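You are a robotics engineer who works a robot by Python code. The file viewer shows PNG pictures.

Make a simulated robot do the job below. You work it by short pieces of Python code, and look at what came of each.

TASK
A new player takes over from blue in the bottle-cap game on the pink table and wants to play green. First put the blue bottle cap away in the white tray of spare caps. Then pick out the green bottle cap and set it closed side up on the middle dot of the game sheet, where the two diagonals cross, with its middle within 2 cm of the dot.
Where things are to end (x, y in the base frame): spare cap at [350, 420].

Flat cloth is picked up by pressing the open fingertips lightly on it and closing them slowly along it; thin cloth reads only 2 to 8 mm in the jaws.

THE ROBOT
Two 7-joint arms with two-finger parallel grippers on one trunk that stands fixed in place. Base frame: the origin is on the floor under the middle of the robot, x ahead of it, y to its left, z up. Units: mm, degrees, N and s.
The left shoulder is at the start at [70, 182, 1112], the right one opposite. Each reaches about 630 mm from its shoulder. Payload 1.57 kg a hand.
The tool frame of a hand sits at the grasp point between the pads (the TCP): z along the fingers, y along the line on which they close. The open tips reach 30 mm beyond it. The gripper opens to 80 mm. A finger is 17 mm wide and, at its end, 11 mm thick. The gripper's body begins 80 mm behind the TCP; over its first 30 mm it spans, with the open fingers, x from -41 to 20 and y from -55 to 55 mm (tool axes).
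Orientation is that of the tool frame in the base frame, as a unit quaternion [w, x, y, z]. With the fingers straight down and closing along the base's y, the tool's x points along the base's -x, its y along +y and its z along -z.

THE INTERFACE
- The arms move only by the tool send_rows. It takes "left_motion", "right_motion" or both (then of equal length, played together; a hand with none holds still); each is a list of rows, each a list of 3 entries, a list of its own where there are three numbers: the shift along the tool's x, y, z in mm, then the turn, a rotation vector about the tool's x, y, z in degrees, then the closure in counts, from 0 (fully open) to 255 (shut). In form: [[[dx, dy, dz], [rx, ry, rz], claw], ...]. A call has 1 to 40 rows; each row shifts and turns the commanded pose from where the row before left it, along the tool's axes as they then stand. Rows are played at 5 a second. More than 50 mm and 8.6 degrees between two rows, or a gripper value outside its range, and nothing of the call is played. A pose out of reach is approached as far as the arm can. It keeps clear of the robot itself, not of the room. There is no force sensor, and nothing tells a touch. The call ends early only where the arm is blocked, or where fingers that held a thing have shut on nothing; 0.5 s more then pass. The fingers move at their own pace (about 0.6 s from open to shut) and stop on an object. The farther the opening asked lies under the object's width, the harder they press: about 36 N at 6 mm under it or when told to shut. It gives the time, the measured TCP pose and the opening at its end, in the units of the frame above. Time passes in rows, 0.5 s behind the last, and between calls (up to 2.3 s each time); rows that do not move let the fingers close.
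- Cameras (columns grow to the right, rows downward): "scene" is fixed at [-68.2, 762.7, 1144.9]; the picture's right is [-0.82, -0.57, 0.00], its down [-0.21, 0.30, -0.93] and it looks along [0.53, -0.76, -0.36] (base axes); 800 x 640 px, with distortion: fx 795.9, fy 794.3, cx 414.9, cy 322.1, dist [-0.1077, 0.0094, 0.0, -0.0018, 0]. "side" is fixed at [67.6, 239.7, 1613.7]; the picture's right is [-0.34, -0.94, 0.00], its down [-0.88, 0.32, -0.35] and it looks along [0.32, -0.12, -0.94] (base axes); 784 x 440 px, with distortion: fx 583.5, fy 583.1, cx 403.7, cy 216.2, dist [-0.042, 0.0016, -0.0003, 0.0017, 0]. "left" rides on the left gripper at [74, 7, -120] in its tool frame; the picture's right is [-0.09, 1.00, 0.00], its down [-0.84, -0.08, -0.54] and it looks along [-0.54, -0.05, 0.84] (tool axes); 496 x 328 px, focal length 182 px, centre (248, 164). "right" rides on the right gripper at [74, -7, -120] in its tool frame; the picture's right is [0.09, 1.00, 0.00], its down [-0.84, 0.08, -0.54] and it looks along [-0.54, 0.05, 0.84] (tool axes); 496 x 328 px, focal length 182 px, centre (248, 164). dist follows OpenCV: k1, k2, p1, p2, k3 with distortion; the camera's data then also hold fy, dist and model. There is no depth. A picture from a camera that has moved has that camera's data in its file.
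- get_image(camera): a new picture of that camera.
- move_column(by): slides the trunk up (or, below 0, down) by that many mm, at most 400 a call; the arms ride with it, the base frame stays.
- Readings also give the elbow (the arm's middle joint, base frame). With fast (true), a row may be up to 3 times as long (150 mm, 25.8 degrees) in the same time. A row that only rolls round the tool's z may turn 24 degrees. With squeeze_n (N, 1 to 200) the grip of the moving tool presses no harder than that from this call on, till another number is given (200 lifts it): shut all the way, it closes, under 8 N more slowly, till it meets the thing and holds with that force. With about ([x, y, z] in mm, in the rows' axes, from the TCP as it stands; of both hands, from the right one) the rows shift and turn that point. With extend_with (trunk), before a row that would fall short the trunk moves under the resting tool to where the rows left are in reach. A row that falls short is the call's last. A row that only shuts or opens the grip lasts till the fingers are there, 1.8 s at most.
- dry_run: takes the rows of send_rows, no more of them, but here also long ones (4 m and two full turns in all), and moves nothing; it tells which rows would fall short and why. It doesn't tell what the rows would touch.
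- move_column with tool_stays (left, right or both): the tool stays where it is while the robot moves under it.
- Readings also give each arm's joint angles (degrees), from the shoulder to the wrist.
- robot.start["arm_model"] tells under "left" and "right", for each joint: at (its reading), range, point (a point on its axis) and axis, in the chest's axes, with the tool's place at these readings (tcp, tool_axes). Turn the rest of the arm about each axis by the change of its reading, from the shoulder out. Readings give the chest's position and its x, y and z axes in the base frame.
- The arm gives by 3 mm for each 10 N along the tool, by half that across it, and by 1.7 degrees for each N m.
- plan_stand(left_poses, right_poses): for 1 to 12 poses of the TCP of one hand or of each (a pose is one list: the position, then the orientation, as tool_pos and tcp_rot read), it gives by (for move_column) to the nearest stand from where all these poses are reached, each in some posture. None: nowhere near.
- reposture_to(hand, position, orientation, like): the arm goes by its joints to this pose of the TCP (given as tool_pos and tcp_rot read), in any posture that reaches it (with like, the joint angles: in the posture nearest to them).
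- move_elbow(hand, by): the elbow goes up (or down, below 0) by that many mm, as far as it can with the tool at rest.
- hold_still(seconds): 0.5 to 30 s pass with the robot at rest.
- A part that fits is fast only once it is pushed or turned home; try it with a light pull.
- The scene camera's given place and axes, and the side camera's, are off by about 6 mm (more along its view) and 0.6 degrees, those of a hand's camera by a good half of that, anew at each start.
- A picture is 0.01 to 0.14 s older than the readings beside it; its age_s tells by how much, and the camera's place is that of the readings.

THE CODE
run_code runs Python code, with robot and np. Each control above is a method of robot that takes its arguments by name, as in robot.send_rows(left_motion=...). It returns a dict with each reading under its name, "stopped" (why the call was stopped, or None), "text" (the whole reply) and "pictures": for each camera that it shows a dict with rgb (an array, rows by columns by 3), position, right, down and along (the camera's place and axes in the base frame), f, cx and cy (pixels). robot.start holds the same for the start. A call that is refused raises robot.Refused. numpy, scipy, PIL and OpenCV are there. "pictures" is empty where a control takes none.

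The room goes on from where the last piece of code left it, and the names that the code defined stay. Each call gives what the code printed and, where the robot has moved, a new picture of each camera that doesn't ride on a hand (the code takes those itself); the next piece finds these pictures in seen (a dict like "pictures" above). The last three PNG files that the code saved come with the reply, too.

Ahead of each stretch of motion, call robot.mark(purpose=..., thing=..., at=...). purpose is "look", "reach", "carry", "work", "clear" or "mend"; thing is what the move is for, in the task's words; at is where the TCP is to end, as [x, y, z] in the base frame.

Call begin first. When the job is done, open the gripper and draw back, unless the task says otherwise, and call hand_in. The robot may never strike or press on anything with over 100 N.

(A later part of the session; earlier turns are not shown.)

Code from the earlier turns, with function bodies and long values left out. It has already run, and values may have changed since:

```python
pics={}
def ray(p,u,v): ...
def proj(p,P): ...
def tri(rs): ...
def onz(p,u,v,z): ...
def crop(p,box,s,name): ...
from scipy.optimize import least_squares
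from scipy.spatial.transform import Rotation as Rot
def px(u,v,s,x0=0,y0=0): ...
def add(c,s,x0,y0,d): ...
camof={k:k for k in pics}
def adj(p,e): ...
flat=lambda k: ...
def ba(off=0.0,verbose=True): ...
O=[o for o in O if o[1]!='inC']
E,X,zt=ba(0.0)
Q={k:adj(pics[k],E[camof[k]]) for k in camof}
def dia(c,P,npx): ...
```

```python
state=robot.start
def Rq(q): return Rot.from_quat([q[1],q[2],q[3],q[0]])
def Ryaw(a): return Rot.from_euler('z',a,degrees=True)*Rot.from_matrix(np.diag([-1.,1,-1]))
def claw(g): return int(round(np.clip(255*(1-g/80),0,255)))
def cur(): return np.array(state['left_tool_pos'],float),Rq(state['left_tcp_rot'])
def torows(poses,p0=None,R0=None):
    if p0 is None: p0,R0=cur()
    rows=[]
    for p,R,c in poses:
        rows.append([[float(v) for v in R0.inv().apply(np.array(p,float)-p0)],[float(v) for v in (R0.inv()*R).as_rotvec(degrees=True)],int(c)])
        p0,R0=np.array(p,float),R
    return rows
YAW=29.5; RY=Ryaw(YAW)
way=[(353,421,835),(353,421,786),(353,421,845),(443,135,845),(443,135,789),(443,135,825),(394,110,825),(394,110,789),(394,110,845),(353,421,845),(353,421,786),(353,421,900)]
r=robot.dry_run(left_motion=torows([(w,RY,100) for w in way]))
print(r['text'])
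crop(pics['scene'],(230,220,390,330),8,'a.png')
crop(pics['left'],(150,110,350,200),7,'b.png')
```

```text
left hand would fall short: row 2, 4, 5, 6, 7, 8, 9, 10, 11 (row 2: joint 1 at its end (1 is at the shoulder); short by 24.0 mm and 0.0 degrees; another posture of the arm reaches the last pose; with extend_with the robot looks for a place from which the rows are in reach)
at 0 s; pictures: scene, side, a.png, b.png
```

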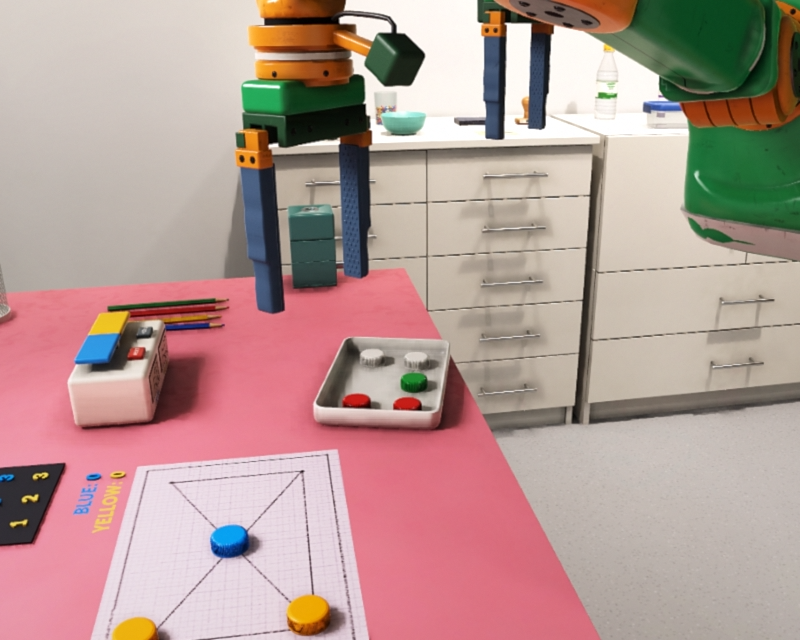

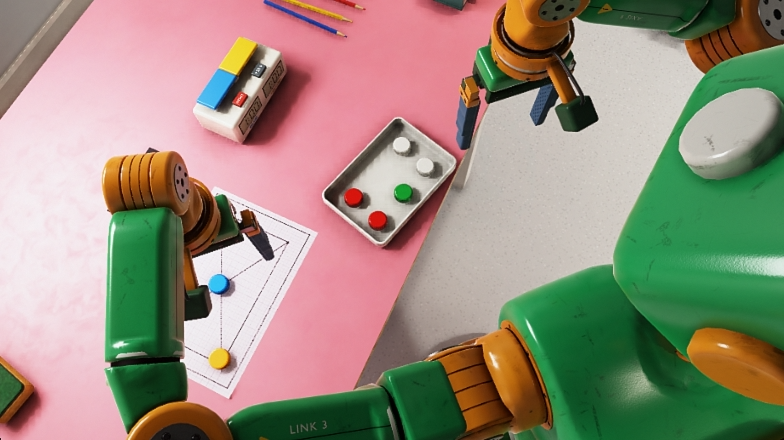

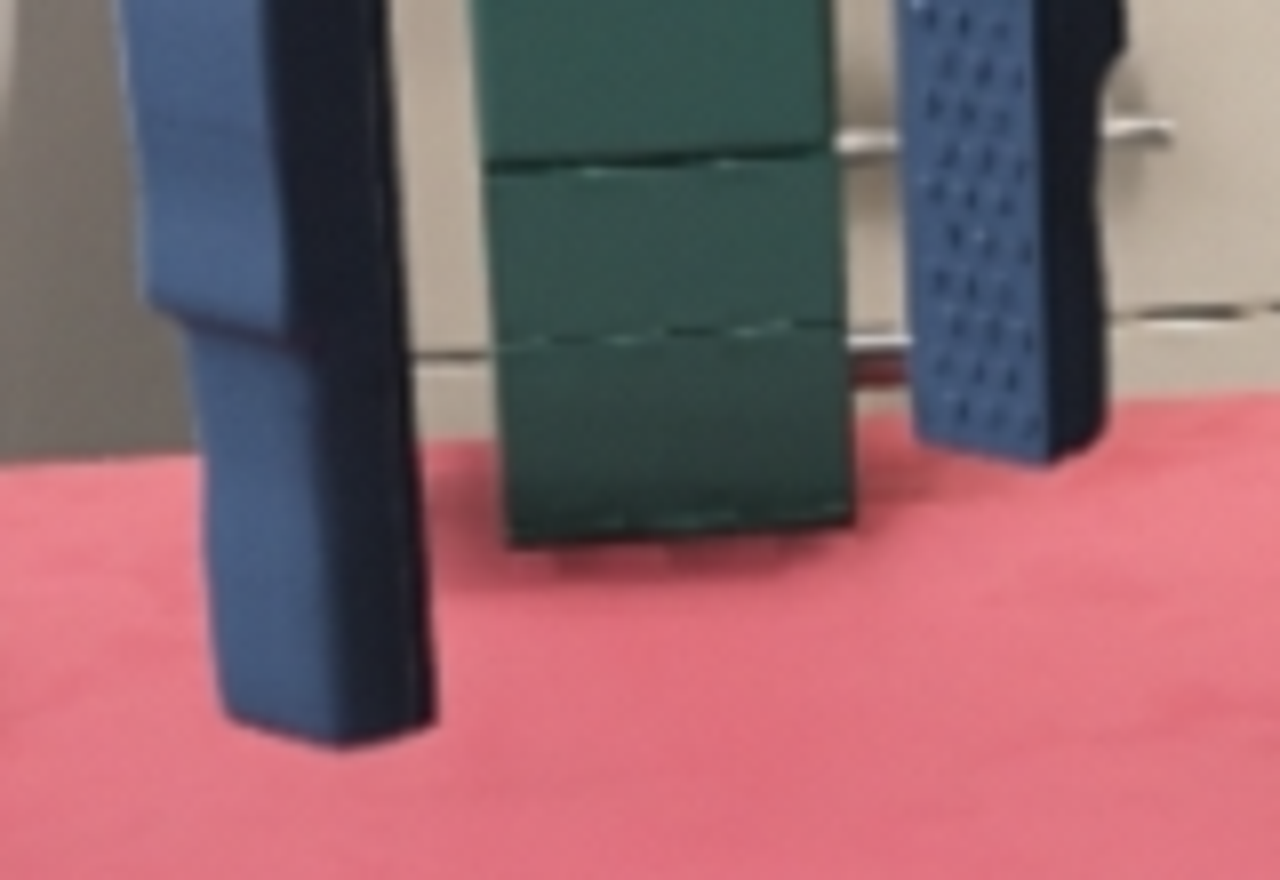

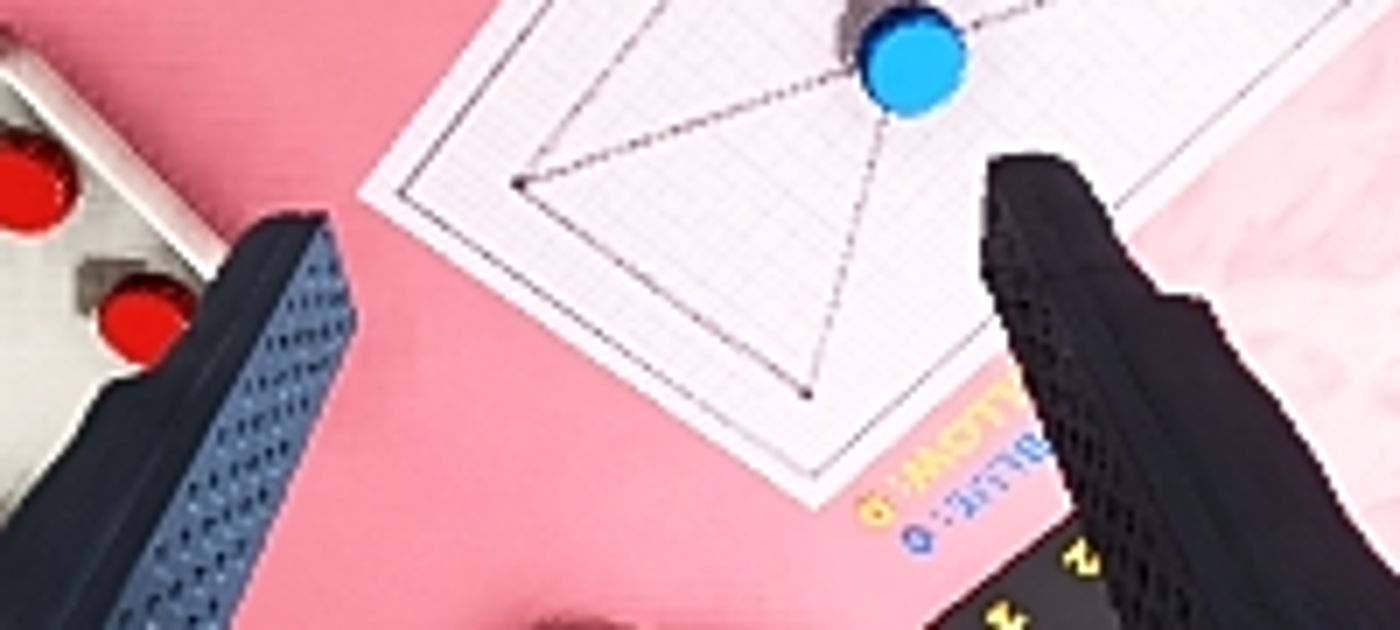

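```python
AM=robot.start['arm_model']
def fk(q,side='left',chest=None):
    m=AM[side]; R=np.eye(3); t=np.zeros(3); pts=[]
    for i in range(7):
        p=np.array(m['point'][i]); a=np.array(m['axis'][i]); a=a/np.linalg.norm(a)
        pts.append(R@p+t)
        Ri=Rot.from_rotvec(a*np.radians(q[i]-m['at'][i])).as_matrix()
        t=R@(p-Ri@p)+t; R=R@Ri
    C=np.array(state['chest axes']).T; c=np.array(state['chest position'] if chest is None else chest)
    return C@(R@np.array(m['tcp'])+t)+c, Rot.from_matrix(C@R@np.array(m['tool_axes']).T), [C@p+c for p in pts]
lo,hi=np.array(AM['left']['range']).T
def ik(P,R,q0,chest=None,w=0.02):
    def f(q):
        p,r,_=fk(q,chest=chest); return np.r_[p-P,3*(r*R.inv()).as_rotvec(degrees=True),w*(q-q0)]
    s=least_squares(f,np.clip(q0,lo+1,hi-1),bounds=(lo,hi)); return s.x,np.linalg.norm(s.fun[:6])
print(fk(AM['left']['at'])[0])
rng=np.random.default_rng(0)
for P,R in [((304,364,989),Ryaw(0)),((353,421,835),RY),((353,421,786),RY),((443,135,789),RY),((394,110,789),RY)]:
    print(P); L=[]
    for i in range(30):
        q,e=ik(np.array(P,float),R,rng.uniform(lo,hi),w=0.003)
        if e<.5: L.append(q)
    for q in sorted(L,key=lambda q:fk(q)[2][3][2]): print('  ',q.round(0),fk(q)[2][3].round(0))
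def quat(R):
    x,y,z,w=R.as_quat(); return [float(w),float(x),float(y),float(z)]
print(robot.plan_stand(left_poses=[list(map(float,w))+quat(RY) for w in way])['text'])
```

```text
[302.28678 360.97484 988.32228]
(304, 364, 989)
   [ 88.  -6.  65.  98.  89. 115.  87.] [ 290.  181. 1113.]
   [ 88.  -6.  65.  98.  89. 115.  87.] [ 290.  181. 1113.]
   [  76.   81.  -51.   98.   92. -115.   17.] [ 123.  395. 1113.]
   [  76.   81.  -51.   98.   92. -115.   17.] [ 123.  395. 1113.]
   [  76.   81.  -51.   98.   92. -115.   17.] [ 123.  395. 1113.]
   [ 106.   83.  -85.   98.  -85.  110. -164.] [ 117.  396. 1128.]
   [ -57.   97.   76.   98.   97. -108.   16.] [ 115.  396. 1134.]
   [ -42.   98.   59.   98.  -81.  106. -164.] [ 112.  395. 1141.]
   [-15. 104.  25.  98. 105. -98.  14.] [ 106.  391. 1166.]
   [110. -11.  89.  98.  70.  91.  92.] [ 276.  164. 1186.]
   [ 114.  -10.   94.   98. -114.  -87.  -86.] [ 271.  164. 1201.]
   [  -5.  115.    5.   98.  -65.   86. -170.] [ 102.  378. 1205.]
   [ -5. 117.   4.  98. 116. -85.   9.] [ 102.  376. 1208.]
   [ -9. 141. -16.  98. -38.  64. 172.] [ 119.  324. 1272.]
   [ -9. 141. -16.  98. -38.  64. 172.] [ 119.  324. 1272.]
   [ 145.    2.  129.   98. -150.  -60.  -62.] [ 207.  206. 1282.]
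   [-12. 147. -21.  98. -29.  60. 166.] [ 128.  307. 1283.]
   [155.  13. 142.  98.   7.  55. 136.] [ 174.  243. 1296.]
   [160.  18. 147.  98.  -4.  55. 145.] [ 159.  261. 1297.]
(353, 421, 835)
   [  38.   33.   23.   66.   10. -114.   -5.] [196. 309. 984.]
   [  34.   45.    6.   66.   33. -109.    8.] [175. 337. 997.]
   [  35.   57.  -15.   66. -125.  100. -163.] [ 161.  361. 1023.]
   [ 76.   8.  88.  66. 105.  87. 135.] [ 277.  233. 1059.]
   [ 81.   8.  97.  66.  95.  81. 134.] [ 281.  234. 1078.]
   [ 82.   8.  98.  66. -85. -81. -46.] [ 281.  235. 1079.]
   [ 70.  71. -81.  66.  88. -79.  24.] [ 158.  381. 1085.]
   [ 85.   9. 102.  66.  90.  77. 134.] [ 282.  236. 1089.]
   [ 85.   9. 103.  66.  89.  77. 134.] [ 282.  237. 1090.]
   [  95.   70. -118.   66.  -78.   70. -156.] [ 166.  379. 1111.]
   [  98.   69. -122.   66.  103.  -69.   23.] [ 167.  379. 1113.]
   [ 107.   66. -137.   66.  110.  -64.   22.] [ 172.  376. 1125.]
   [ 97.  13. 121.  66.  69.  64. 137.] [ 278.  251. 1126.]
   [ 111.   64. -147.   66.  -63.   61. -160.] [ 177.  372. 1134.]
   [-66. 118.  27.  66. 121. -59.  19.] [ 181.  369. 1139.]
   [-61. 129.   4.  66. 145. -50.   9.] [ 203.  350. 1161.]
   [111.  27. 147.  66.  30.  48. 153.] [ 254.  290. 1164.]
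   [111.  27. 147.  66.  30.  48. 153.] [ 254.  290. 1164.]
   [ 111.   27.  147.   66. -150.  -48.  -27.] [ 254.  290. 1164.]
   [-61. 134.  -4.  66. 157. -47.   2.] [ 213.  339. 1167.]
   [-64. 147. -23.  66.  11.  46. 163.] [ 240.  308. 1170.]
   [-62. 141. -15.  66.  -5.  45. 172.] [ 228.  323. 1171.]
   [-62. 141. -15.  66.  -5.  45. 172.] [ 228.  323. 1171.]
(353, 421, 786)
   [  34.   32.   23.   59.   11. -103.   -5.] [189. 303. 973.]
   [  46.   17.   52.   59.  -27. -100.  -25.] [227. 263. 981.]
   [  31.   39.    9.   59.   27. -100.    3.] [176. 322. 981.]
   [ 31.  42.   5.  59.  32. -98.   6.] [173. 329. 985.]
   [ 31.  46.  -3.  59.  41. -96.  10.] [168. 338. 993.]
   [ 57.  12.  71.  59. -49. -92. -35.] [ 249.  247. 1003.]
   [ 61.  11.  79.  59. 122.  88. 142.] [ 257.  243. 1015.]
   [ 65.  10.  86.  59. -65. -84. -40.] [ 263.  242. 1026.]
   [ 71.  10.  95.  59. 106.  79. 138.] [ 269.  242. 1040.]
   [  53.   65.  -64.   59.  -98.   75. -159.] [ 165.  371. 1052.]
   [ 82.  13. 114.  59.  86.  67. 137.] [ 275.  250. 1073.]
   [  70.   66.  -95.   59.  -85.   67. -159.] [ 172.  372. 1074.]
   [  85.   64. -119.   59.  -73.   60. -160.] [ 181.  370. 1091.]
   [  89.   17.  128.   59. -111.  -58.  -41.] [ 274.  263. 1095.]
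   [  98.   58. -147.   59.  -54.   52. -165.] [ 197.  361. 1110.]
   [  98.   58. -147.   59.  -54.   52. -165.] [ 197.  361. 1110.]
(443, 135, 789)
   [  46.   -9.    2.   56.   -8. -102.   33.] [242. 149. 978.]
   [  47.  -16.   16.   56.  157.  100. -155.] [241. 129. 984.]
   [  49.    6.  -27.   56.   24. -100.   49.] [249. 193. 985.]
   [ 51.   9. -34.  56.  31. -98.  52.] [252. 202. 990.]
   [ 54.  12. -43.  56.  40. -96.  56.] [255. 211. 997.]
   [ 51. -23.  34.  56. -40. -96.  18.] [242. 108. 997.]
   [  51.  -23.   34.   56.  140.   96. -162.] [242. 108. 997.]
   [  54.   12.  -45.   56. -138.   95. -124.] [256. 213. 999.]
   [  63.   18.  -68.   56. -118.   86. -117.] [ 265.  230. 1023.]
   [  76.   20.  -96.   56.  -96.   74. -113.] [ 276.  235. 1057.]
   [  82.   19. -109.   56.  -84.   68. -113.] [ 281.  231. 1074.]
   [  83.   18. -111.   56.  -83.   67. -113.] [ 282.  230. 1076.]
   [  86.   17. -119.   56.  105.  -63.   66.] [ 284.  226. 1086.]
   [  95.  -23.  146.   56. -132.  -52.   14.] [ 277.  108. 1113.]
   [  95.  -23.  146.   56. -132.  -52.   14.] [ 277.  108. 1113.]
   [  95.  -23.  146.   56. -132.  -52.   14.] [ 277.  108. 1113.]
   [  95.  -23.  146.   56.   48.   52. -166.] [ 277.  108. 1113.]
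   [  95.    8. -147.   56.  -46.   51. -122.] [ 289.  200. 1114.]
   [  95.    8. -147.   56.  -46.   51. -122.] [ 289.  200. 1114.]
(394, 110, 789)
   [  32.  -22.    9.   80.  -24. -110.   25.] [197. 104. 950.]
   [  32.  -23.   10.   80.  -26. -109.   24.] [197. 100. 952.]
   [  40.   12.  -37.   80.   32. -107.   64.] [224. 213. 958.]
   [  41.   13.  -39.   80. -146.  106. -115.] [226. 216. 961.]
   [  67.   26.  -84.   80. -110.   82.  -96.] [ 260.  259. 1033.]
   [  79.   26. -102.   80.   82.  -71.   86.] [ 272.  257. 1066.]
   [  82.   25. -108.   80.  -94.   68.  -93.] [ 274.  255. 1076.]
   [  90.   22. -121.   80.  -84.   59.  -93.] [ 281.  244. 1100.]
   [  96.   18. -132.   80.  105.  -52.   85.] [ 284.  232. 1119.]
   [ 103.    9. -147.   80.  -58.   41. -101.] [ 287.  206. 1142.]
   [ 103.    9. -147.   80.  -58.   41. -101.] [ 287.  206. 1142.]
by: -100.0
at 0 s; pictures: scene, side
```

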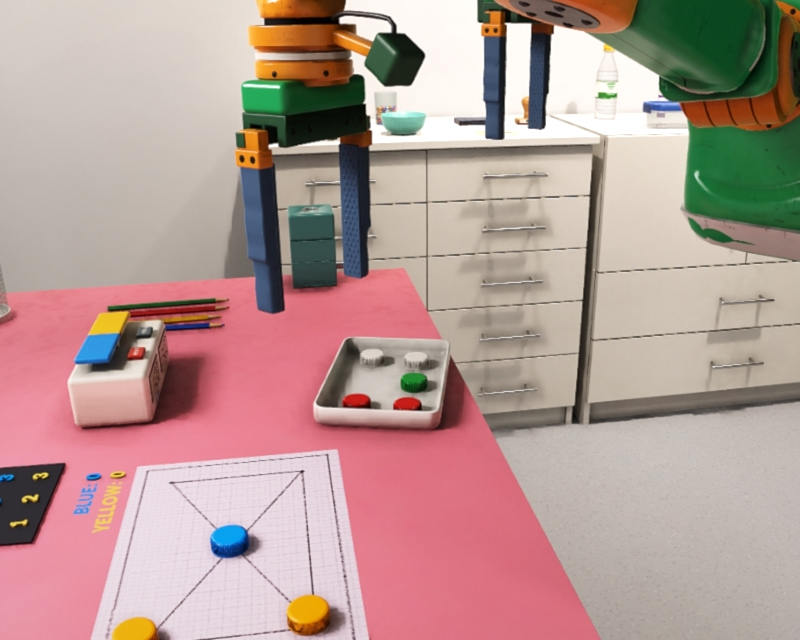

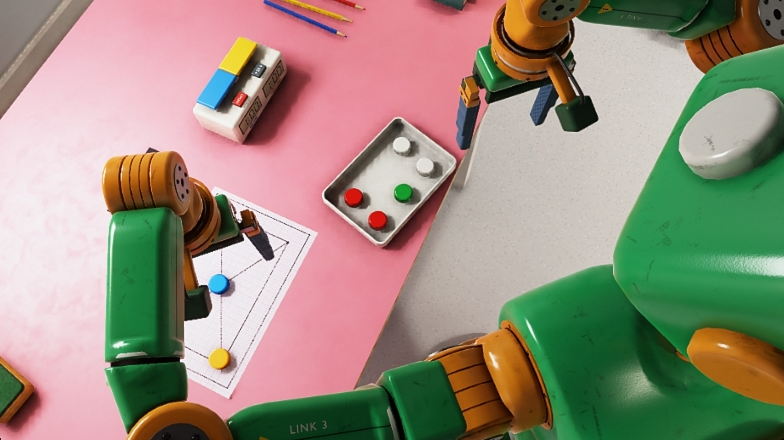

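```python
for w in [(353,421,860),(353,421,786),(443,135,845),(443,135,825),(443,135,789),(394,110,845),(394,110,825),(394,110,789),(353,421,900)]:
    print(w,robot.plan_stand(left_poses=[list(map(float,w))+quat(RY)])['text'])
q0=np.array(AM['left']['at'])
q1,e=ik(np.array([353,421,860.]),RY,np.array([58,70,-60,68,80,-90,22.])); print(q1.round(1),e)
for s in np.linspace(0,1,11):
    p,R,pts=fk(q0+(q1-q0)*s); print(round(s,1),p.round(0),R.as_matrix()[:,2].round(2),pts[3].round(0))
```

```text
(353, 421, 860) by: 0.0
(353, 421, 786) by: -100.0
(443, 135, 845) by: 0.0
(443, 135, 825) by: -100.0
(443, 135, 789) by: -100.0
(394, 110, 845) by: 0.0
(394, 110, 825) by: 0.0
(394, 110, 789) by: -100.0
(353, 421, 900) by: 0.0
[ 59.8  70.7 -58.4  68.4  80.1 -89.1  24.5] 0.0007858570888813105
0.0 [302. 361. 988.] [ 0.  0. -1.] [ 102.  388. 1179.]
0.1 [301. 382. 979.] [ 0.03 -0.02 -1.  ] [  94.  393. 1167.]
0.2 [300. 398. 966.] [ 0.05 -0.04 -1.  ] [  89.  397. 1153.]
0.3 [300. 411. 950.] [ 0.06 -0.06 -1.  ] [  88.  399. 1138.]
0.4 [301. 419. 933.] [ 0.06 -0.07 -1.  ] [  89.  400. 1124.]
0.5 [305. 423. 916.] [ 0.06 -0.09 -0.99] [  94.  400. 1111.]
0.6 [310. 425. 899.] [ 0.05 -0.09 -0.99] [ 102.  398. 1099.]
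0.7 [318. 424. 885.] [ 0.04 -0.09 -1.  ] [ 113.  396. 1089.]
0.8 [328. 423. 872.] [ 0.03 -0.07 -1.  ] [ 125.  392. 1082.]
0.9 [340. 421. 864.] [ 0.01 -0.05 -1.  ] [ 139.  387. 1078.]
1.0 [353. 421. 860.] [-0. -0. -1.] [ 154.  382. 1077.]
at 0 s; pictures: scene, side
```

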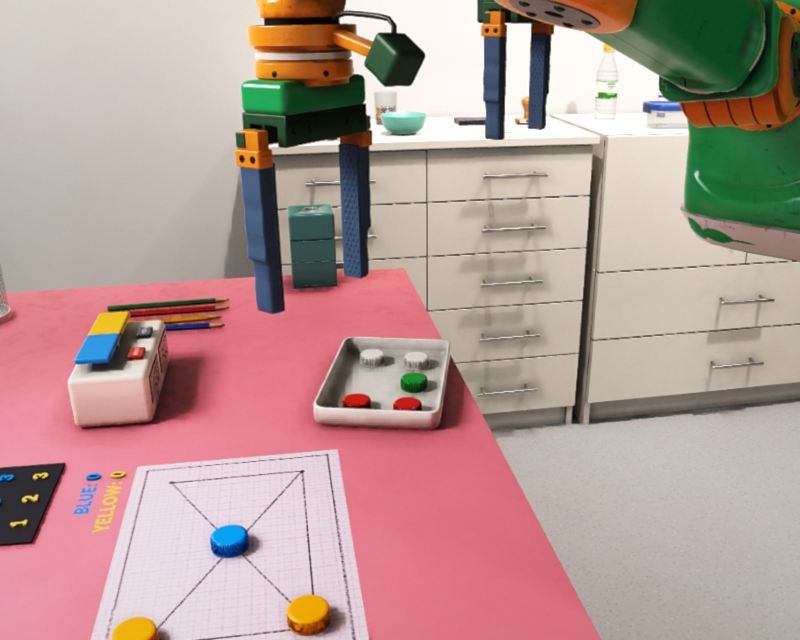

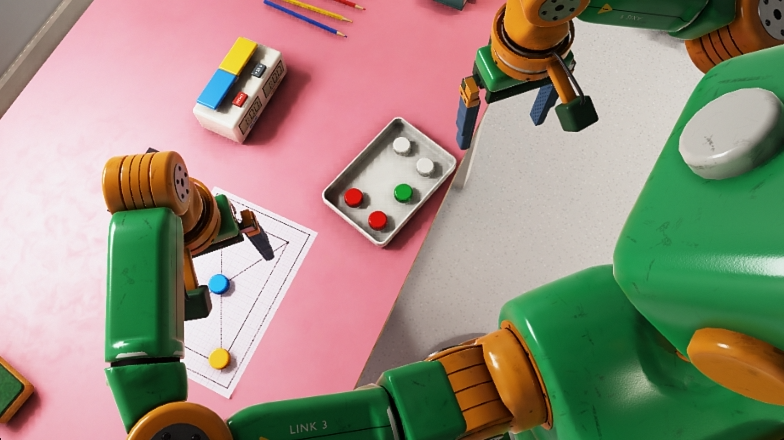

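```python
for w in [(353,421,835),(353,421,820),(353,421,800),(470,182,900),(480,182,900),(300,250,786),(250,300,786),(350,182,786),(394,110,800),(394,110,810)]:
    print(w,round(np.linalg.norm(np.array(w)-[70,182,1112])),robot.plan_stand(left_poses=[list(map(float,w))+quat(RY)])['text'], ik(np.array(w,float),RY,q1)[0].round(0))
for w in [(353,421,786),(443,135,789),(394,110,789)]:
    print(w,robot.dry_run(left_motion=torows([(w,RY,100)]))['text'])
```

```text
(353, 421, 835) 463 by: -100.0 [ 56.  69. -59.  66.  80. -84.  24.]
(353, 421, 820) 472 by: -100.0 [ 54.  68. -60.  64.  80. -82.  23.]
(353, 421, 800) 484 by: -100.0 [ 52.  66. -60.  61.  80. -78.  22.]
(470, 182, 900) 453 by: 0.0 [ 80.  22. -66.  50.  70. -99.  54.]
(480, 182, 900) 462 by: None [ 82.  18. -67.  41.  70. -97.  49.]
(300, 250, 786) 405 by: 0.0 [ 42.  67. -65. 114.  66. -79.  75.]
(250, 300, 786) 391 by: 0.0 [ 41.  86. -73. 122.  69. -65.  69.]
(350, 182, 786) 430 by: 0.0 [ 49.  45. -65. 101.  62. -89.  79.]
(394, 110, 800) 456 by: -100.0 [ 58.  25. -68.  82.  61. -93.  80.]
(394, 110, 810) 449 by: -100.0 [ 60.  25. -68.  83.  62. -94.  81.]
(353, 421, 786) left hand would fall short: row 1 (row 1: joint 1 at its end (1 is at the shoulder); short by 20.0 mm and 3.0 degrees; another posture of the arm reaches the last pose; with extend_with the robot looks for a place from which the rows are in reach)
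(443, 135, 789) left hand would fall short: row 1 (row 1: joint 1, 2 at its end (1 is at the shoulder); short by 100.0 mm and 8.0 degrees; another posture of the arm reaches the last pose; with extend_with the robot looks for a place from which the rows are in reach)
(394, 110, 789) left hand would fall short: row 1 (row 1: joint 1, 2 at its end (1 is at the shoulder); short by 86.0 mm and 7.0 degrees; another posture of the arm reaches the last pose; with extend_with the robot looks for a place from which the rows are in reach)
at 0 s; pictures: scene, side
```

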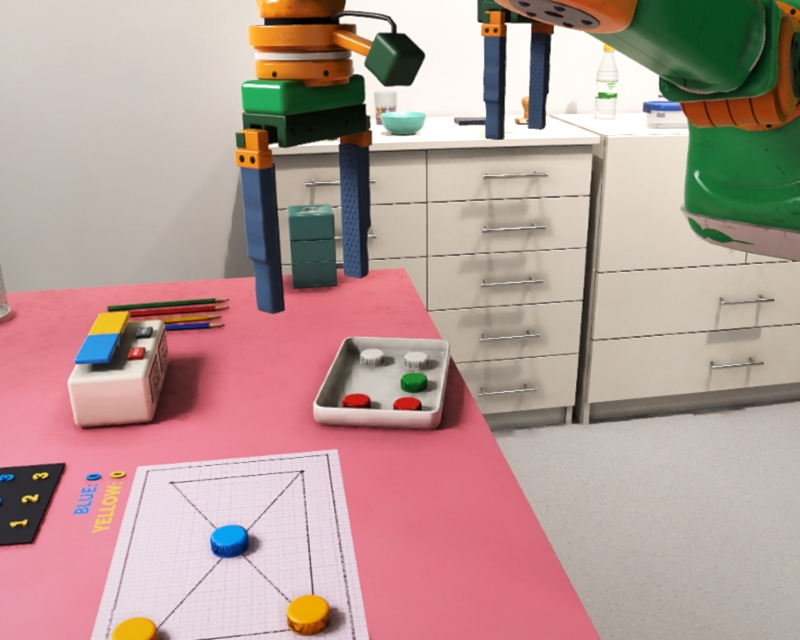

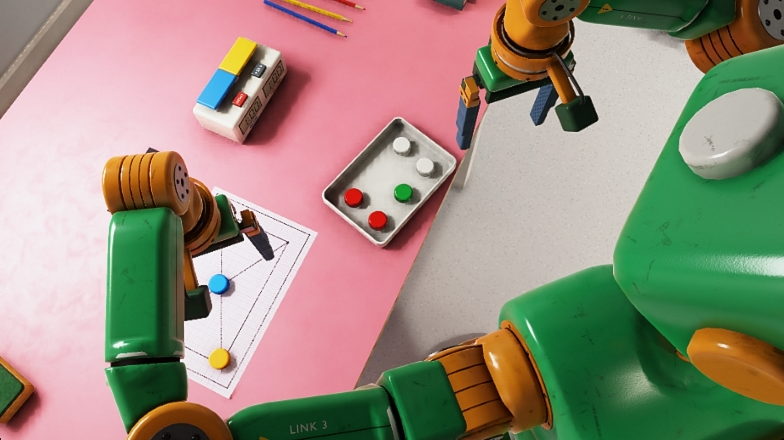

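```python
robot.mark(purpose="reach",thing="blue bottle cap",at=[352,421,786])
q1,e=ik(np.array([352,420.5,855.]),RY,np.array([58,70,-60,68,80,-90,22.]))
state=robot.reposture_to(hand="left",position=[352,420.5,855],orientation=quat(RY),like=[float(v) for v in q1])
print(state['text'])
poses={'0':(np.array(robot.start['left_tool_pos']),Rq(robot.start['left_tcp_rot']),80.2)}
def snap(tag):
    for c in ['left','scene','side']:
        pics[c+tag]=robot.get_image(camera=c)['pictures'][c]; camof[c+tag]=c
    poses[tag]=(*cur(),state['left_finger_gap'])
snap('1')
crop(pics['left1'],(0,0,496,328),3,'a.png')
crop(pics['scene1'],(150,400,350,580),7,'b.png')
print(robot.dry_run(left_motion=torows([(w,RY,100) for w in way[1:]]))['text'])
```

```text
t: 2.2
left_tool_pos: [353.7, 420.7, 854.7]
left_tcp_rot: [-0.001, -0.255, 0.967, 0.0]
left_finger_gap: 80.3
left_joint angles: [55.9, 70.2, -54.1, 69.1, 78.5, -89.2, 25.0]
left_elbow: [155.8, 384.0, 1072.7]
right_tool_pos: [328.5, 22.4, 1058.8]
right_tcp_rot: [-0.001, -0.001, 1.0, -0.001]
right_finger_gap: 80.1
right_joint angles: [111.0, 0.4, -75.5, 74.9, -72.6, 108.7, -100.0]
right_elbow: [272.9, -160.8, 1198.1]
trunk travel left (down, up): [-750.0, 190.0]
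chest position: [3.3, 1.7, 1114.1]
chest axes: [[1.0, -0.0001, -0.0025], [0.0001, 1.0, -0.0022], [0.0025, 0.0022, 1.0]]
every row is in reach
at 2 s; pictures: scene, side, a.png, b.png
```

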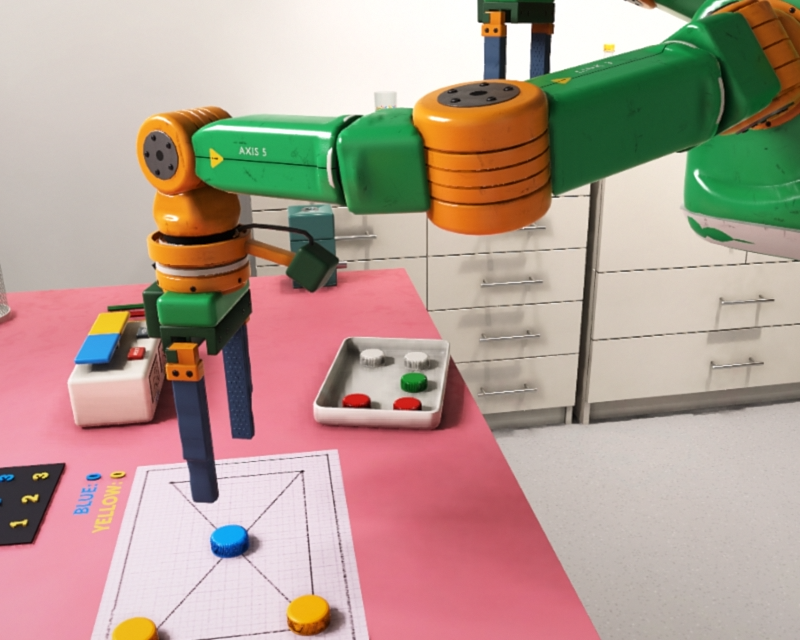

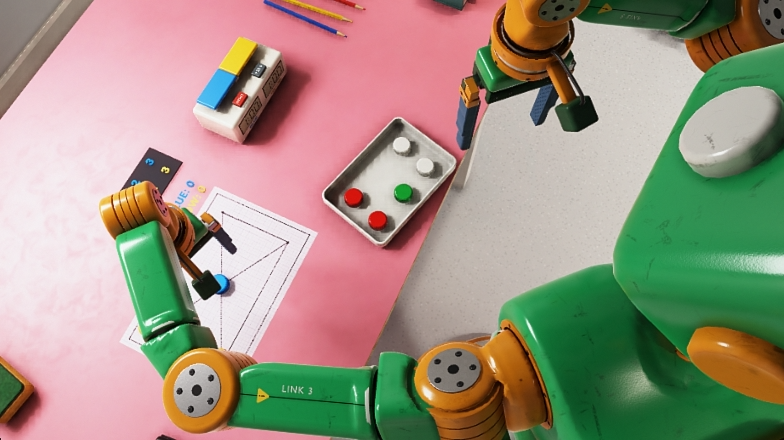

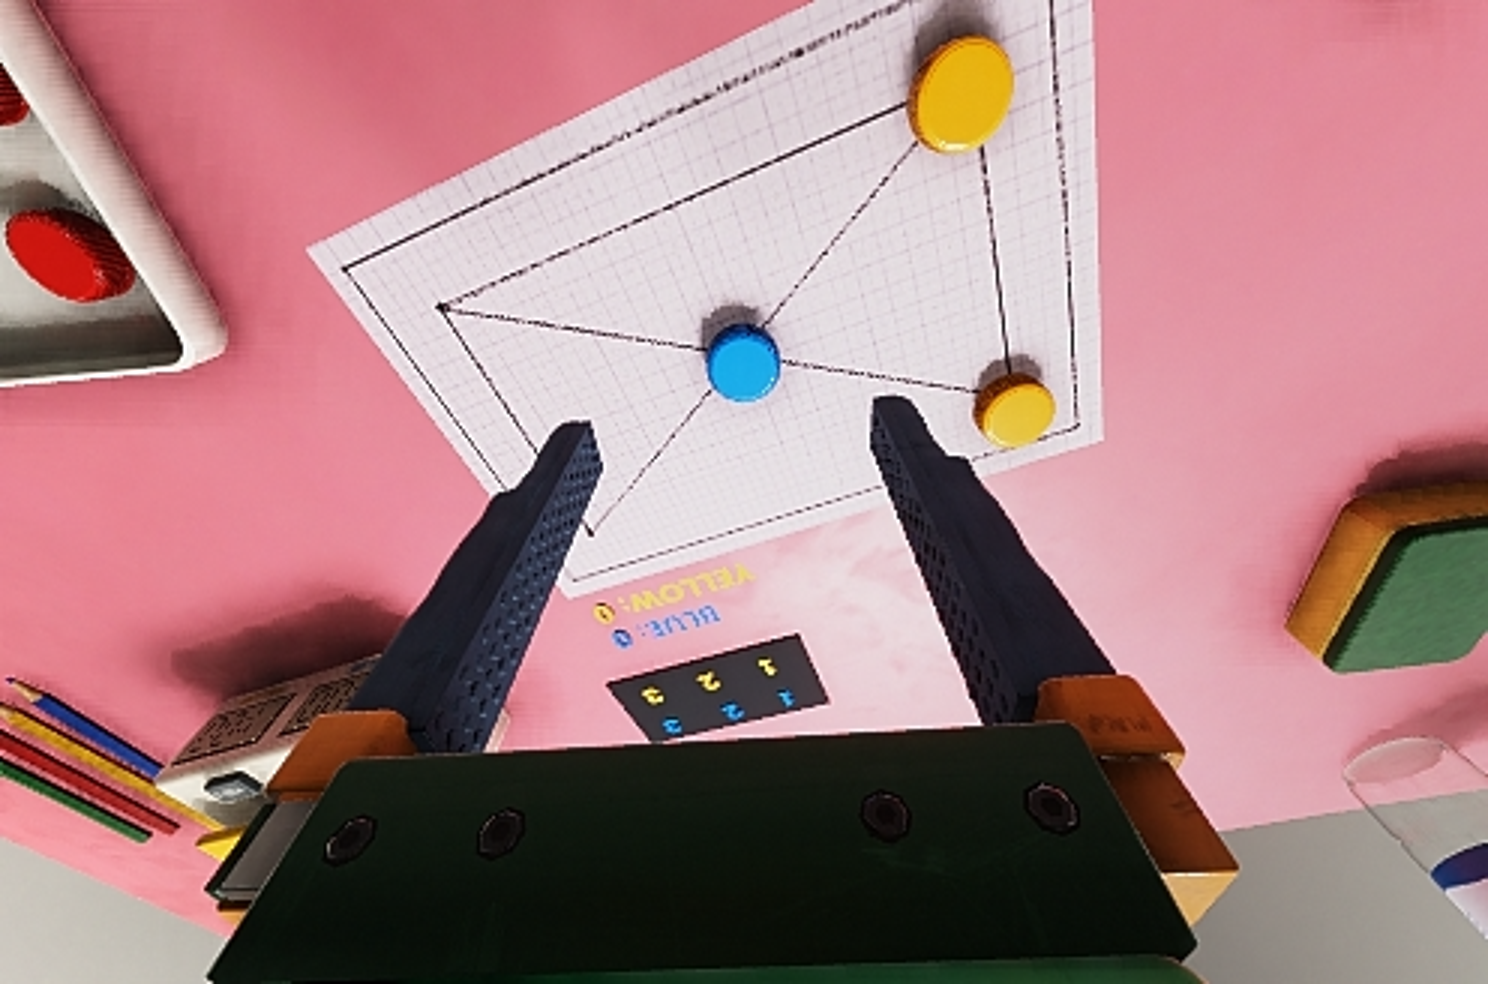

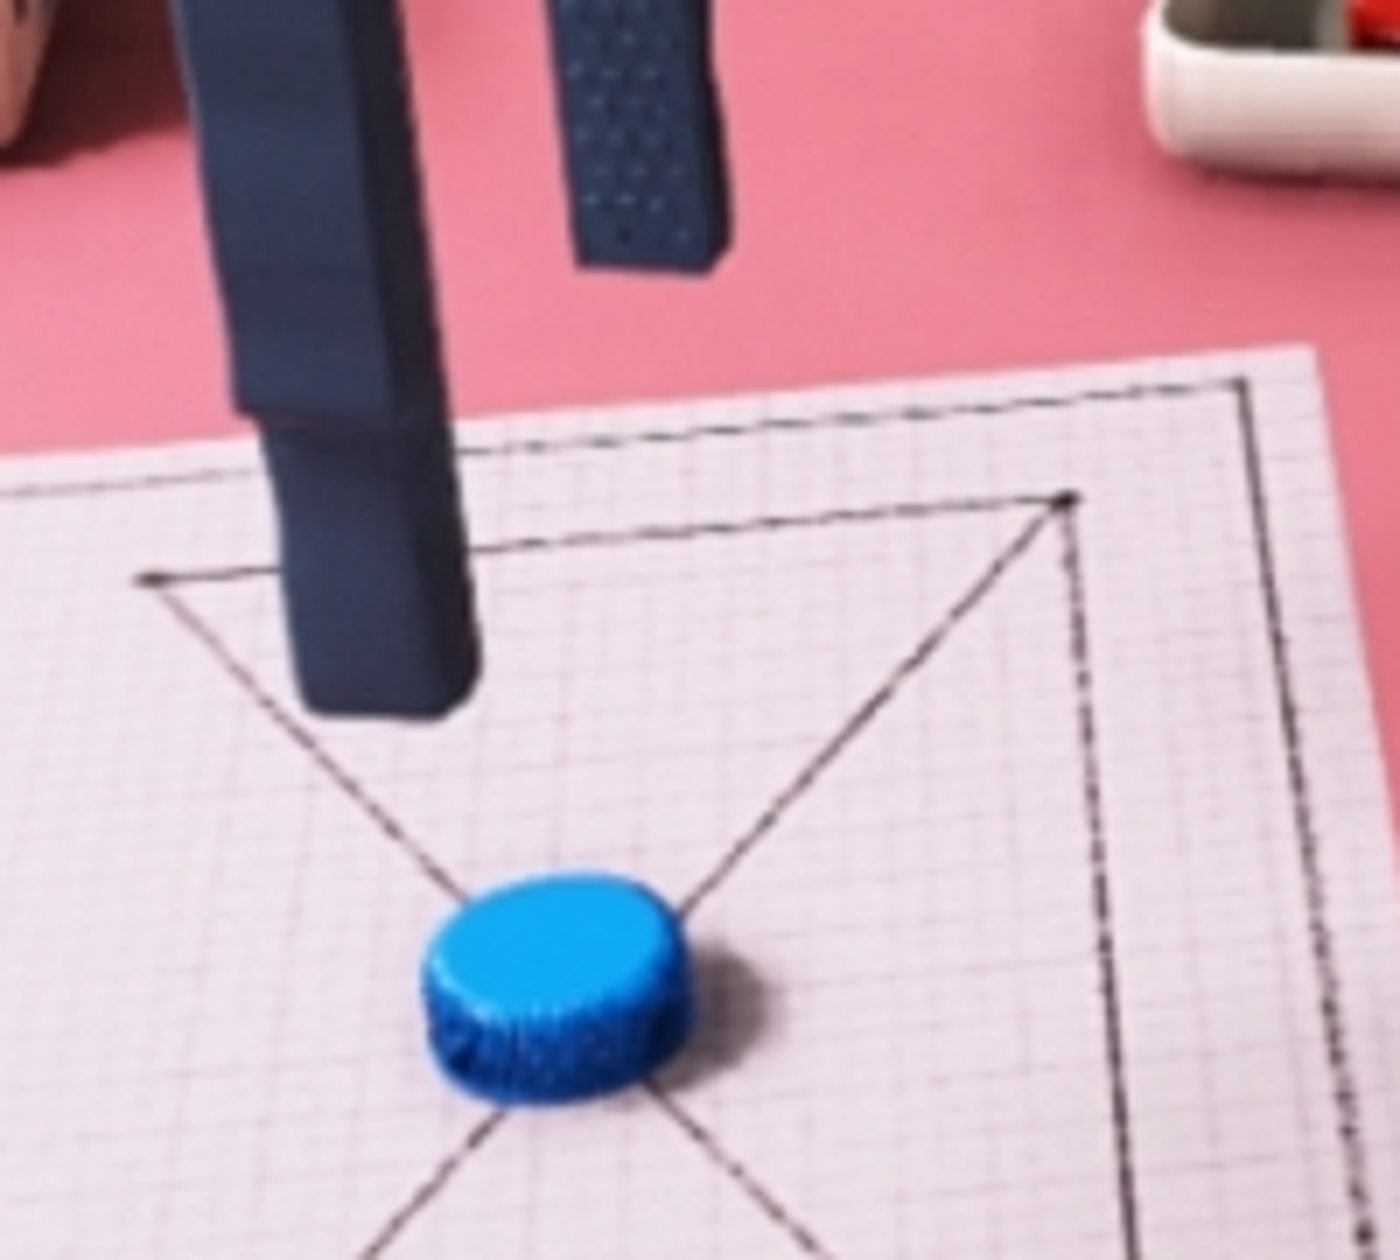

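```python
add('left1',3,0,0,dict(shA=(305,248),shB=(568,599),shC=(1104,440),inA=(343,269),inB=(575,580),dotA=(443,307),dotB=(591,533),blue=(743.5,367),yel1=(964,93),yel2=(1020,416)))
add('side1',1,0,0,dict(shC=(120,341.5),dotB=(222.5,212.5)))
T=[] # picture, pose tag, (sx,sy), uv
def addT(c,tag,s,x0,y0,d):
    for k,(u,v) in d.items(): T.append((c,tag,k,np.array(px(u,v,s,x0,y0))))
addT('scene','0',8,230,220,{(-1,-1):(917,440),(1,-1):(1048,465)})
addT('scene1','1',7,150,400,{(-1,-1):(578,266),(1,-1):(708,274)})
addT('left','0',7,150,110,{(1,-1):(328,212),(-1,-1):(357,322),(1,1):(988,156),(-1,1):(982,272)})
def ba2(off=0.0,verbose=True):
    cams=['scene','side','left','right']; names=sorted({k for _,k,_ in O}); tags=sorted(poses)
    X0=[tri([ray(pics[c],*uv) for c,k2,uv in O if k2==k])[0] for k in names]
    n0=26+6*len(tags)
    x0=np.r_[np.zeros(24),750,8,np.zeros(6*len(tags)),np.ravel(X0)]
    def unpack(x):
        E={c:x[6*i:6*i+6] for i,c in enumerate(cams)}; D=dict(zip(tags,x[26:n0].reshape(-1,6))); X=dict(zip(names,x[n0:].reshape(-1,3)))
        Q={}
        for k in camof:
            q=adj(pics[k],E[camof[k]])
            if camof[k]=='left':
                t=k[4:] or '0'; R=Rot.from_rotvec(np.radians(D[t][3:])); p=poses[t][0]
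                q['position']=p+D[t][:3]+R.apply(q['position']-p)
                for a in('right','down','along'): q[a]=R.apply(q[a])
            Q[k]=q
        return E,D,X,Q
    def res(x):
        E,D,X,Q=unpack(x); zt=x[24]
        r=[(proj(Q[c],X[k])-(uv-off))/0.35 for c,k,uv in O]
        for c,t,(sx,sy),uv in T:
            p,R,g=poses[t]; P=p+D[t][:3]+(Rot.from_rotvec(np.radians(D[t][3:]))*R).apply([sx*x[25],sy*g/2,30])
            r.append((proj(Q[c],P)-(uv-off))/0.5)
        for c in cams:
            s=1 if c in('scene','side') else .55
            r.append(E[c]/(s*np.array([3.5,3.5,6,.35,.35,.35])))
        for t in tags: r.append(D[t]/np.array([.8,.8,.8,.15,.15,.15]))
        r.append([(X[k][2]-zt)/.2 for k in names if flat(k)])
        return np.concatenate(r)
    s=least_squares(res,x0); x=s.x; sd=np.sqrt(np.diag(np.linalg.inv(s.jac.T@s.jac)))
    E,D,X,Q=unpack(x)
    print('cost',round(s.cost,1),'table',x[24].round(1),sd[24].round(1),'halfw',x[25].round(1))
    if verbose:
        for c in cams: print(c,E[c].round(2))
        for t in tags: print(t,D[t].round(2))
        for i,k in enumerate(names):
            if not flat(k) or k=='dotM': print(k,X[k].round(1),sd[n0+3*i:n0+3+3*i].round(1))
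    return E,D,X,Q,x[24]
ba2(.5); E,D,X,Q,zt=ba2(0)
def cross(a,b,c,d):
    h=lambda p:np.r_[p[:2],1]; v=np.cross(np.cross(h(a),h(b)),np.cross(h(c),h(d))); return v[:2]/v[2]
f=lambda u,v:onz(Q['left1'],u/3,v/3,zt)
print('dot',cross(f(443,307),f(978,392),f(591,533),f(915,146)))
```

```text
cost 72.8 table 750.7 1.0 halfw 7.9
scene [-4.64 -0.73  6.33 -0.18 -0.28  0.22]
side [ 0.81 -0.75  1.83 -0.22  0.33  0.2 ]
left [ 5.39 -1.45  4.82 -0.03 -0.01 -0.07]
right [ 3.95 -1.72  4.36 -0.23  0.09 -0.2 ]
0 [ 0.06 -0.37  0.53  0.08 -0.22  0.1 ]
1 [-0.18 -0.28 -0.13 -0.26  0.08 -0.09]
blue [354.6 425.2 761.5] [0.8 0.7 1. ]
green [396.  114.  764.9] [1.  1.2 1.3]
red1 [366.4 167.6 765.5] [0.9 1.  1.2]
red2 [415.9 190.  764.9] [1.  1.  1.2]
wh1 [426.4  65.9 765.8] [1.2 1.3 1.4]
wh2 [474.3  87.8 765.3] [1.3 1.3 1.4]
yel1 [247.3 451.8 761.9] [0.7 0.7 1. ]
yel2 [326.3 537.7 761.9] [0.9 1.4 1.7]
cost 68.7 table 751.0 1.0 halfw 7.9
scene [-4.3  -0.51  6.09 -0.12 -0.35  0.25]
side [ 0.65 -0.64  2.17 -0.17  0.27  0.19]
left [ 5.05 -1.73  4.93  0.04 -0.05 -0.06]
right [ 3.42 -2.28  4.4  -0.16  0.06 -0.2 ]
0 [ 0.1  -0.4   0.53  0.06 -0.18  0.09]
1 [-0.13 -0.16 -0.06 -0.25  0.08 -0.08]
blue [354.6 425.5 761.6] [0.8 0.7 1. ]
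green [396.  114.4 765.2] [1.  1.2 1.3]
red1 [366.4 167.9 765.8] [0.9 1.  1.2]
red2 [415.8 190.4 765.2] [1.  1.  1.2]
wh1 [426.4  66.3 766.2] [1.2 1.3 1.4]
wh2 [474.2  88.3 765.7] [1.3 1.3 1.4]
yel1 [247.3 451.9 762. ] [0.7 0.7 1. ]
yel2 [326.3 537.9 762.1] [0.9 1.4 1.7]
dot [353.56397654 423.96614587]
at 2 s; pictures: none, as the robot has not moved
```

```python
def ease(n):
    s=np.arange(1,n+1)/n; return s*s*(3-2*s)
def line(P,n,c0,c1,p0=None,R=None,cfrac=0.6):
    p0=cur()[0] if p0 is None else np.array(p0,float); P=np.array(P,float)
    return [(p0+(P-p0)*s,RY if R is None else R,round(c0+(c1-c0)*min(1,(i+1)/(n*cfrac)))) for i,s in enumerate(ease(n))]
def go(ps,**k):
    global state
    state=robot.send_rows(left_motion=torows(ps),**k)
    print({a:state[a] for a in ['stopped','t','left_tool_pos','left_tcp_rot','left_finger_gap','left_joint angles','left_elbow','right_tool_pos']})
robot.mark(purpose="reach",thing="blue bottle cap",at=[354.5,425,784])
go(line([354.5,425,784],6,0,claw(48)))
snap('2')
crop(pics['left2'],(170,90,330,200),8,'a.png')
crop(pics['scene2'],(160,470,310,590),8,'b.png')
```

```text
{'stopped': None, 't': 4.5, 'left_tool_pos': [354.2, 424.4, 783.8], 'left_tcp_rot': [0.0, -0.256, 0.967, 0.0], 'left_finger_gap': 48.4, 'left_joint angles': [47.3, 63.9, -55.6, 59.0, 77.4, -76.7, 20.6], 'left_elbow': [159.0, 370.6, 1047.7], 'right_tool_pos': [328.5, 22.4, 1058.7]}
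at 5 s; pictures: scene, side, a.png, b.png
```

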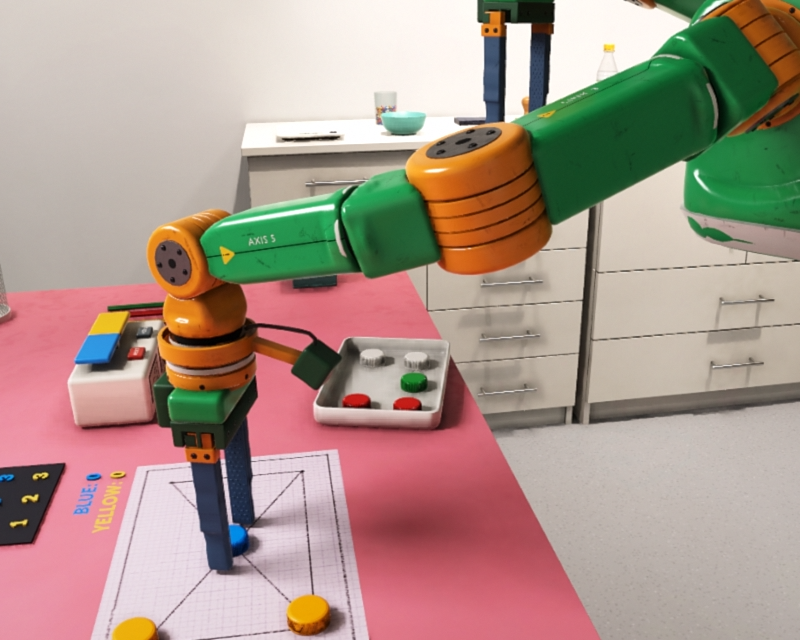

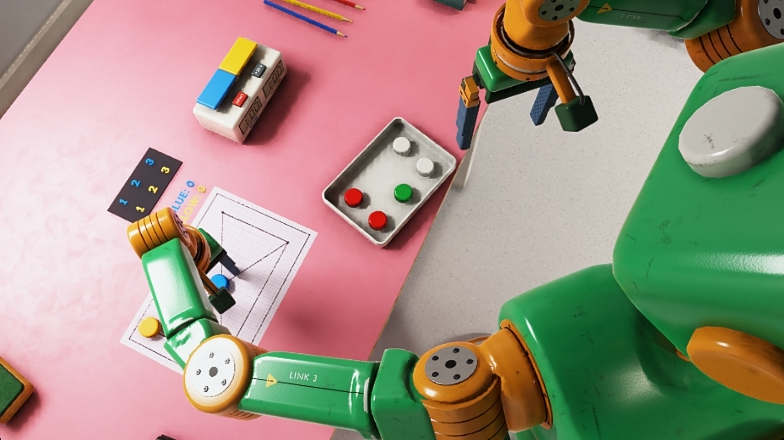

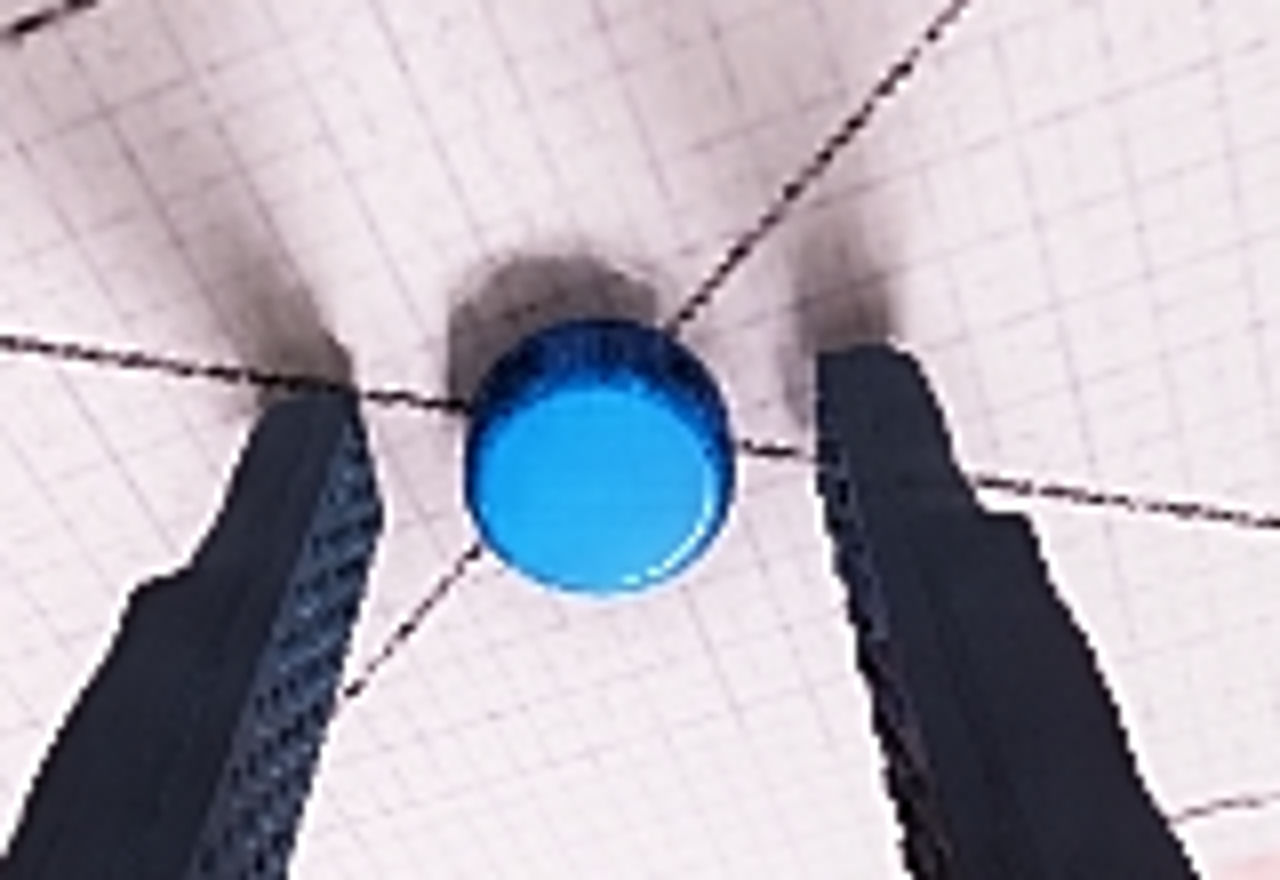

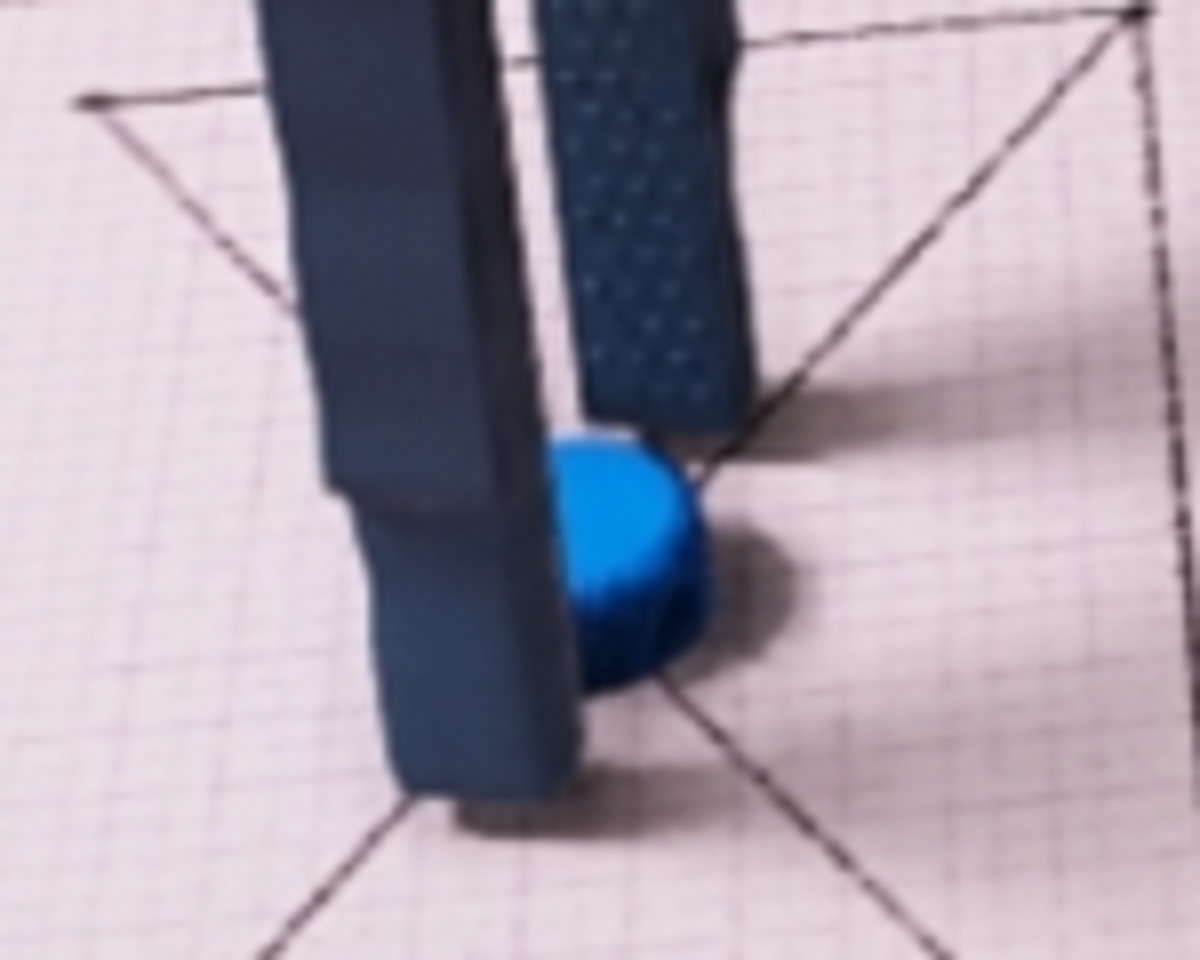

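```python
def arc(P,n,c,ztop,p0=None,up=25,down=0):
    """smooth path: rise, travel, (sink); sampled with eased arc length"""
    p0=cur()[0] if p0 is None else np.array(p0,float); P=np.array(P,float)
    d=P-p0; d[2]=0; L=np.linalg.norm(d); u=d/L; r=min(50,L/2)
    a=p0+[0,0,up]; b=np.r_[p0[:2],ztop]; cc=b+u*r; e=np.r_[P[:2],ztop]; dd=e-u*r; f=P+[0,0,down]
    t=np.linspace(0,1,30)[:,None]; bz=lambda A,B,C:(1-t)**2*A+2*t*(1-t)*B+t*t*C
    pts=np.vstack([p0,bz(a,b,cc),bz(dd,e,f),P]); s=np.r_[0,np.cumsum(np.linalg.norm(np.diff(pts,axis=0),axis=1))]
    return [(np.array([np.interp(k*s[-1],s,pts[:,j]) for j in range(3)]),RY,c) for k in ease(n)]
state=robot.send_rows(left_motion=[[[0,0,0],[0,0,0],255]],squeeze_n=15)
print(state['left_finger_gap'],state['left_tool_pos'],state['stopped'])
zgrip_blue=state['left_tool_pos'][2]
if 25<state['left_finger_gap']<33:
    robot.mark(purpose="carry",thing="blue bottle cap",at=[445,139.5,787])
    go(arc([445,139.5,820],14,255,838,up=20))
    snap('3')
    crop(pics['left3'],(0,0,496,328),3,'a.png')
    crop(pics['scene3'],(300,310,465,440),8,'b.png')
```

```text
28.9 [352.1, 425.2, 783.9] None
{'stopped': None, 't': 9.1, 'left_tool_pos': [446.0, 138.1, 820.7], 'left_tcp_rot': [0.0, -0.256, 0.967, 0.0], 'left_finger_gap': 29.1, 'left_joint angles': [65.3, 20.3, -64.3, 62.1, 61.8, -92.7, 65.3], 'left_elbow': [268.2, 241.9, 1031.2], 'right_tool_pos': [328.4, 22.3, 1058.8]}
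at 9 s; pictures: scene, side, a.png, b.png
```

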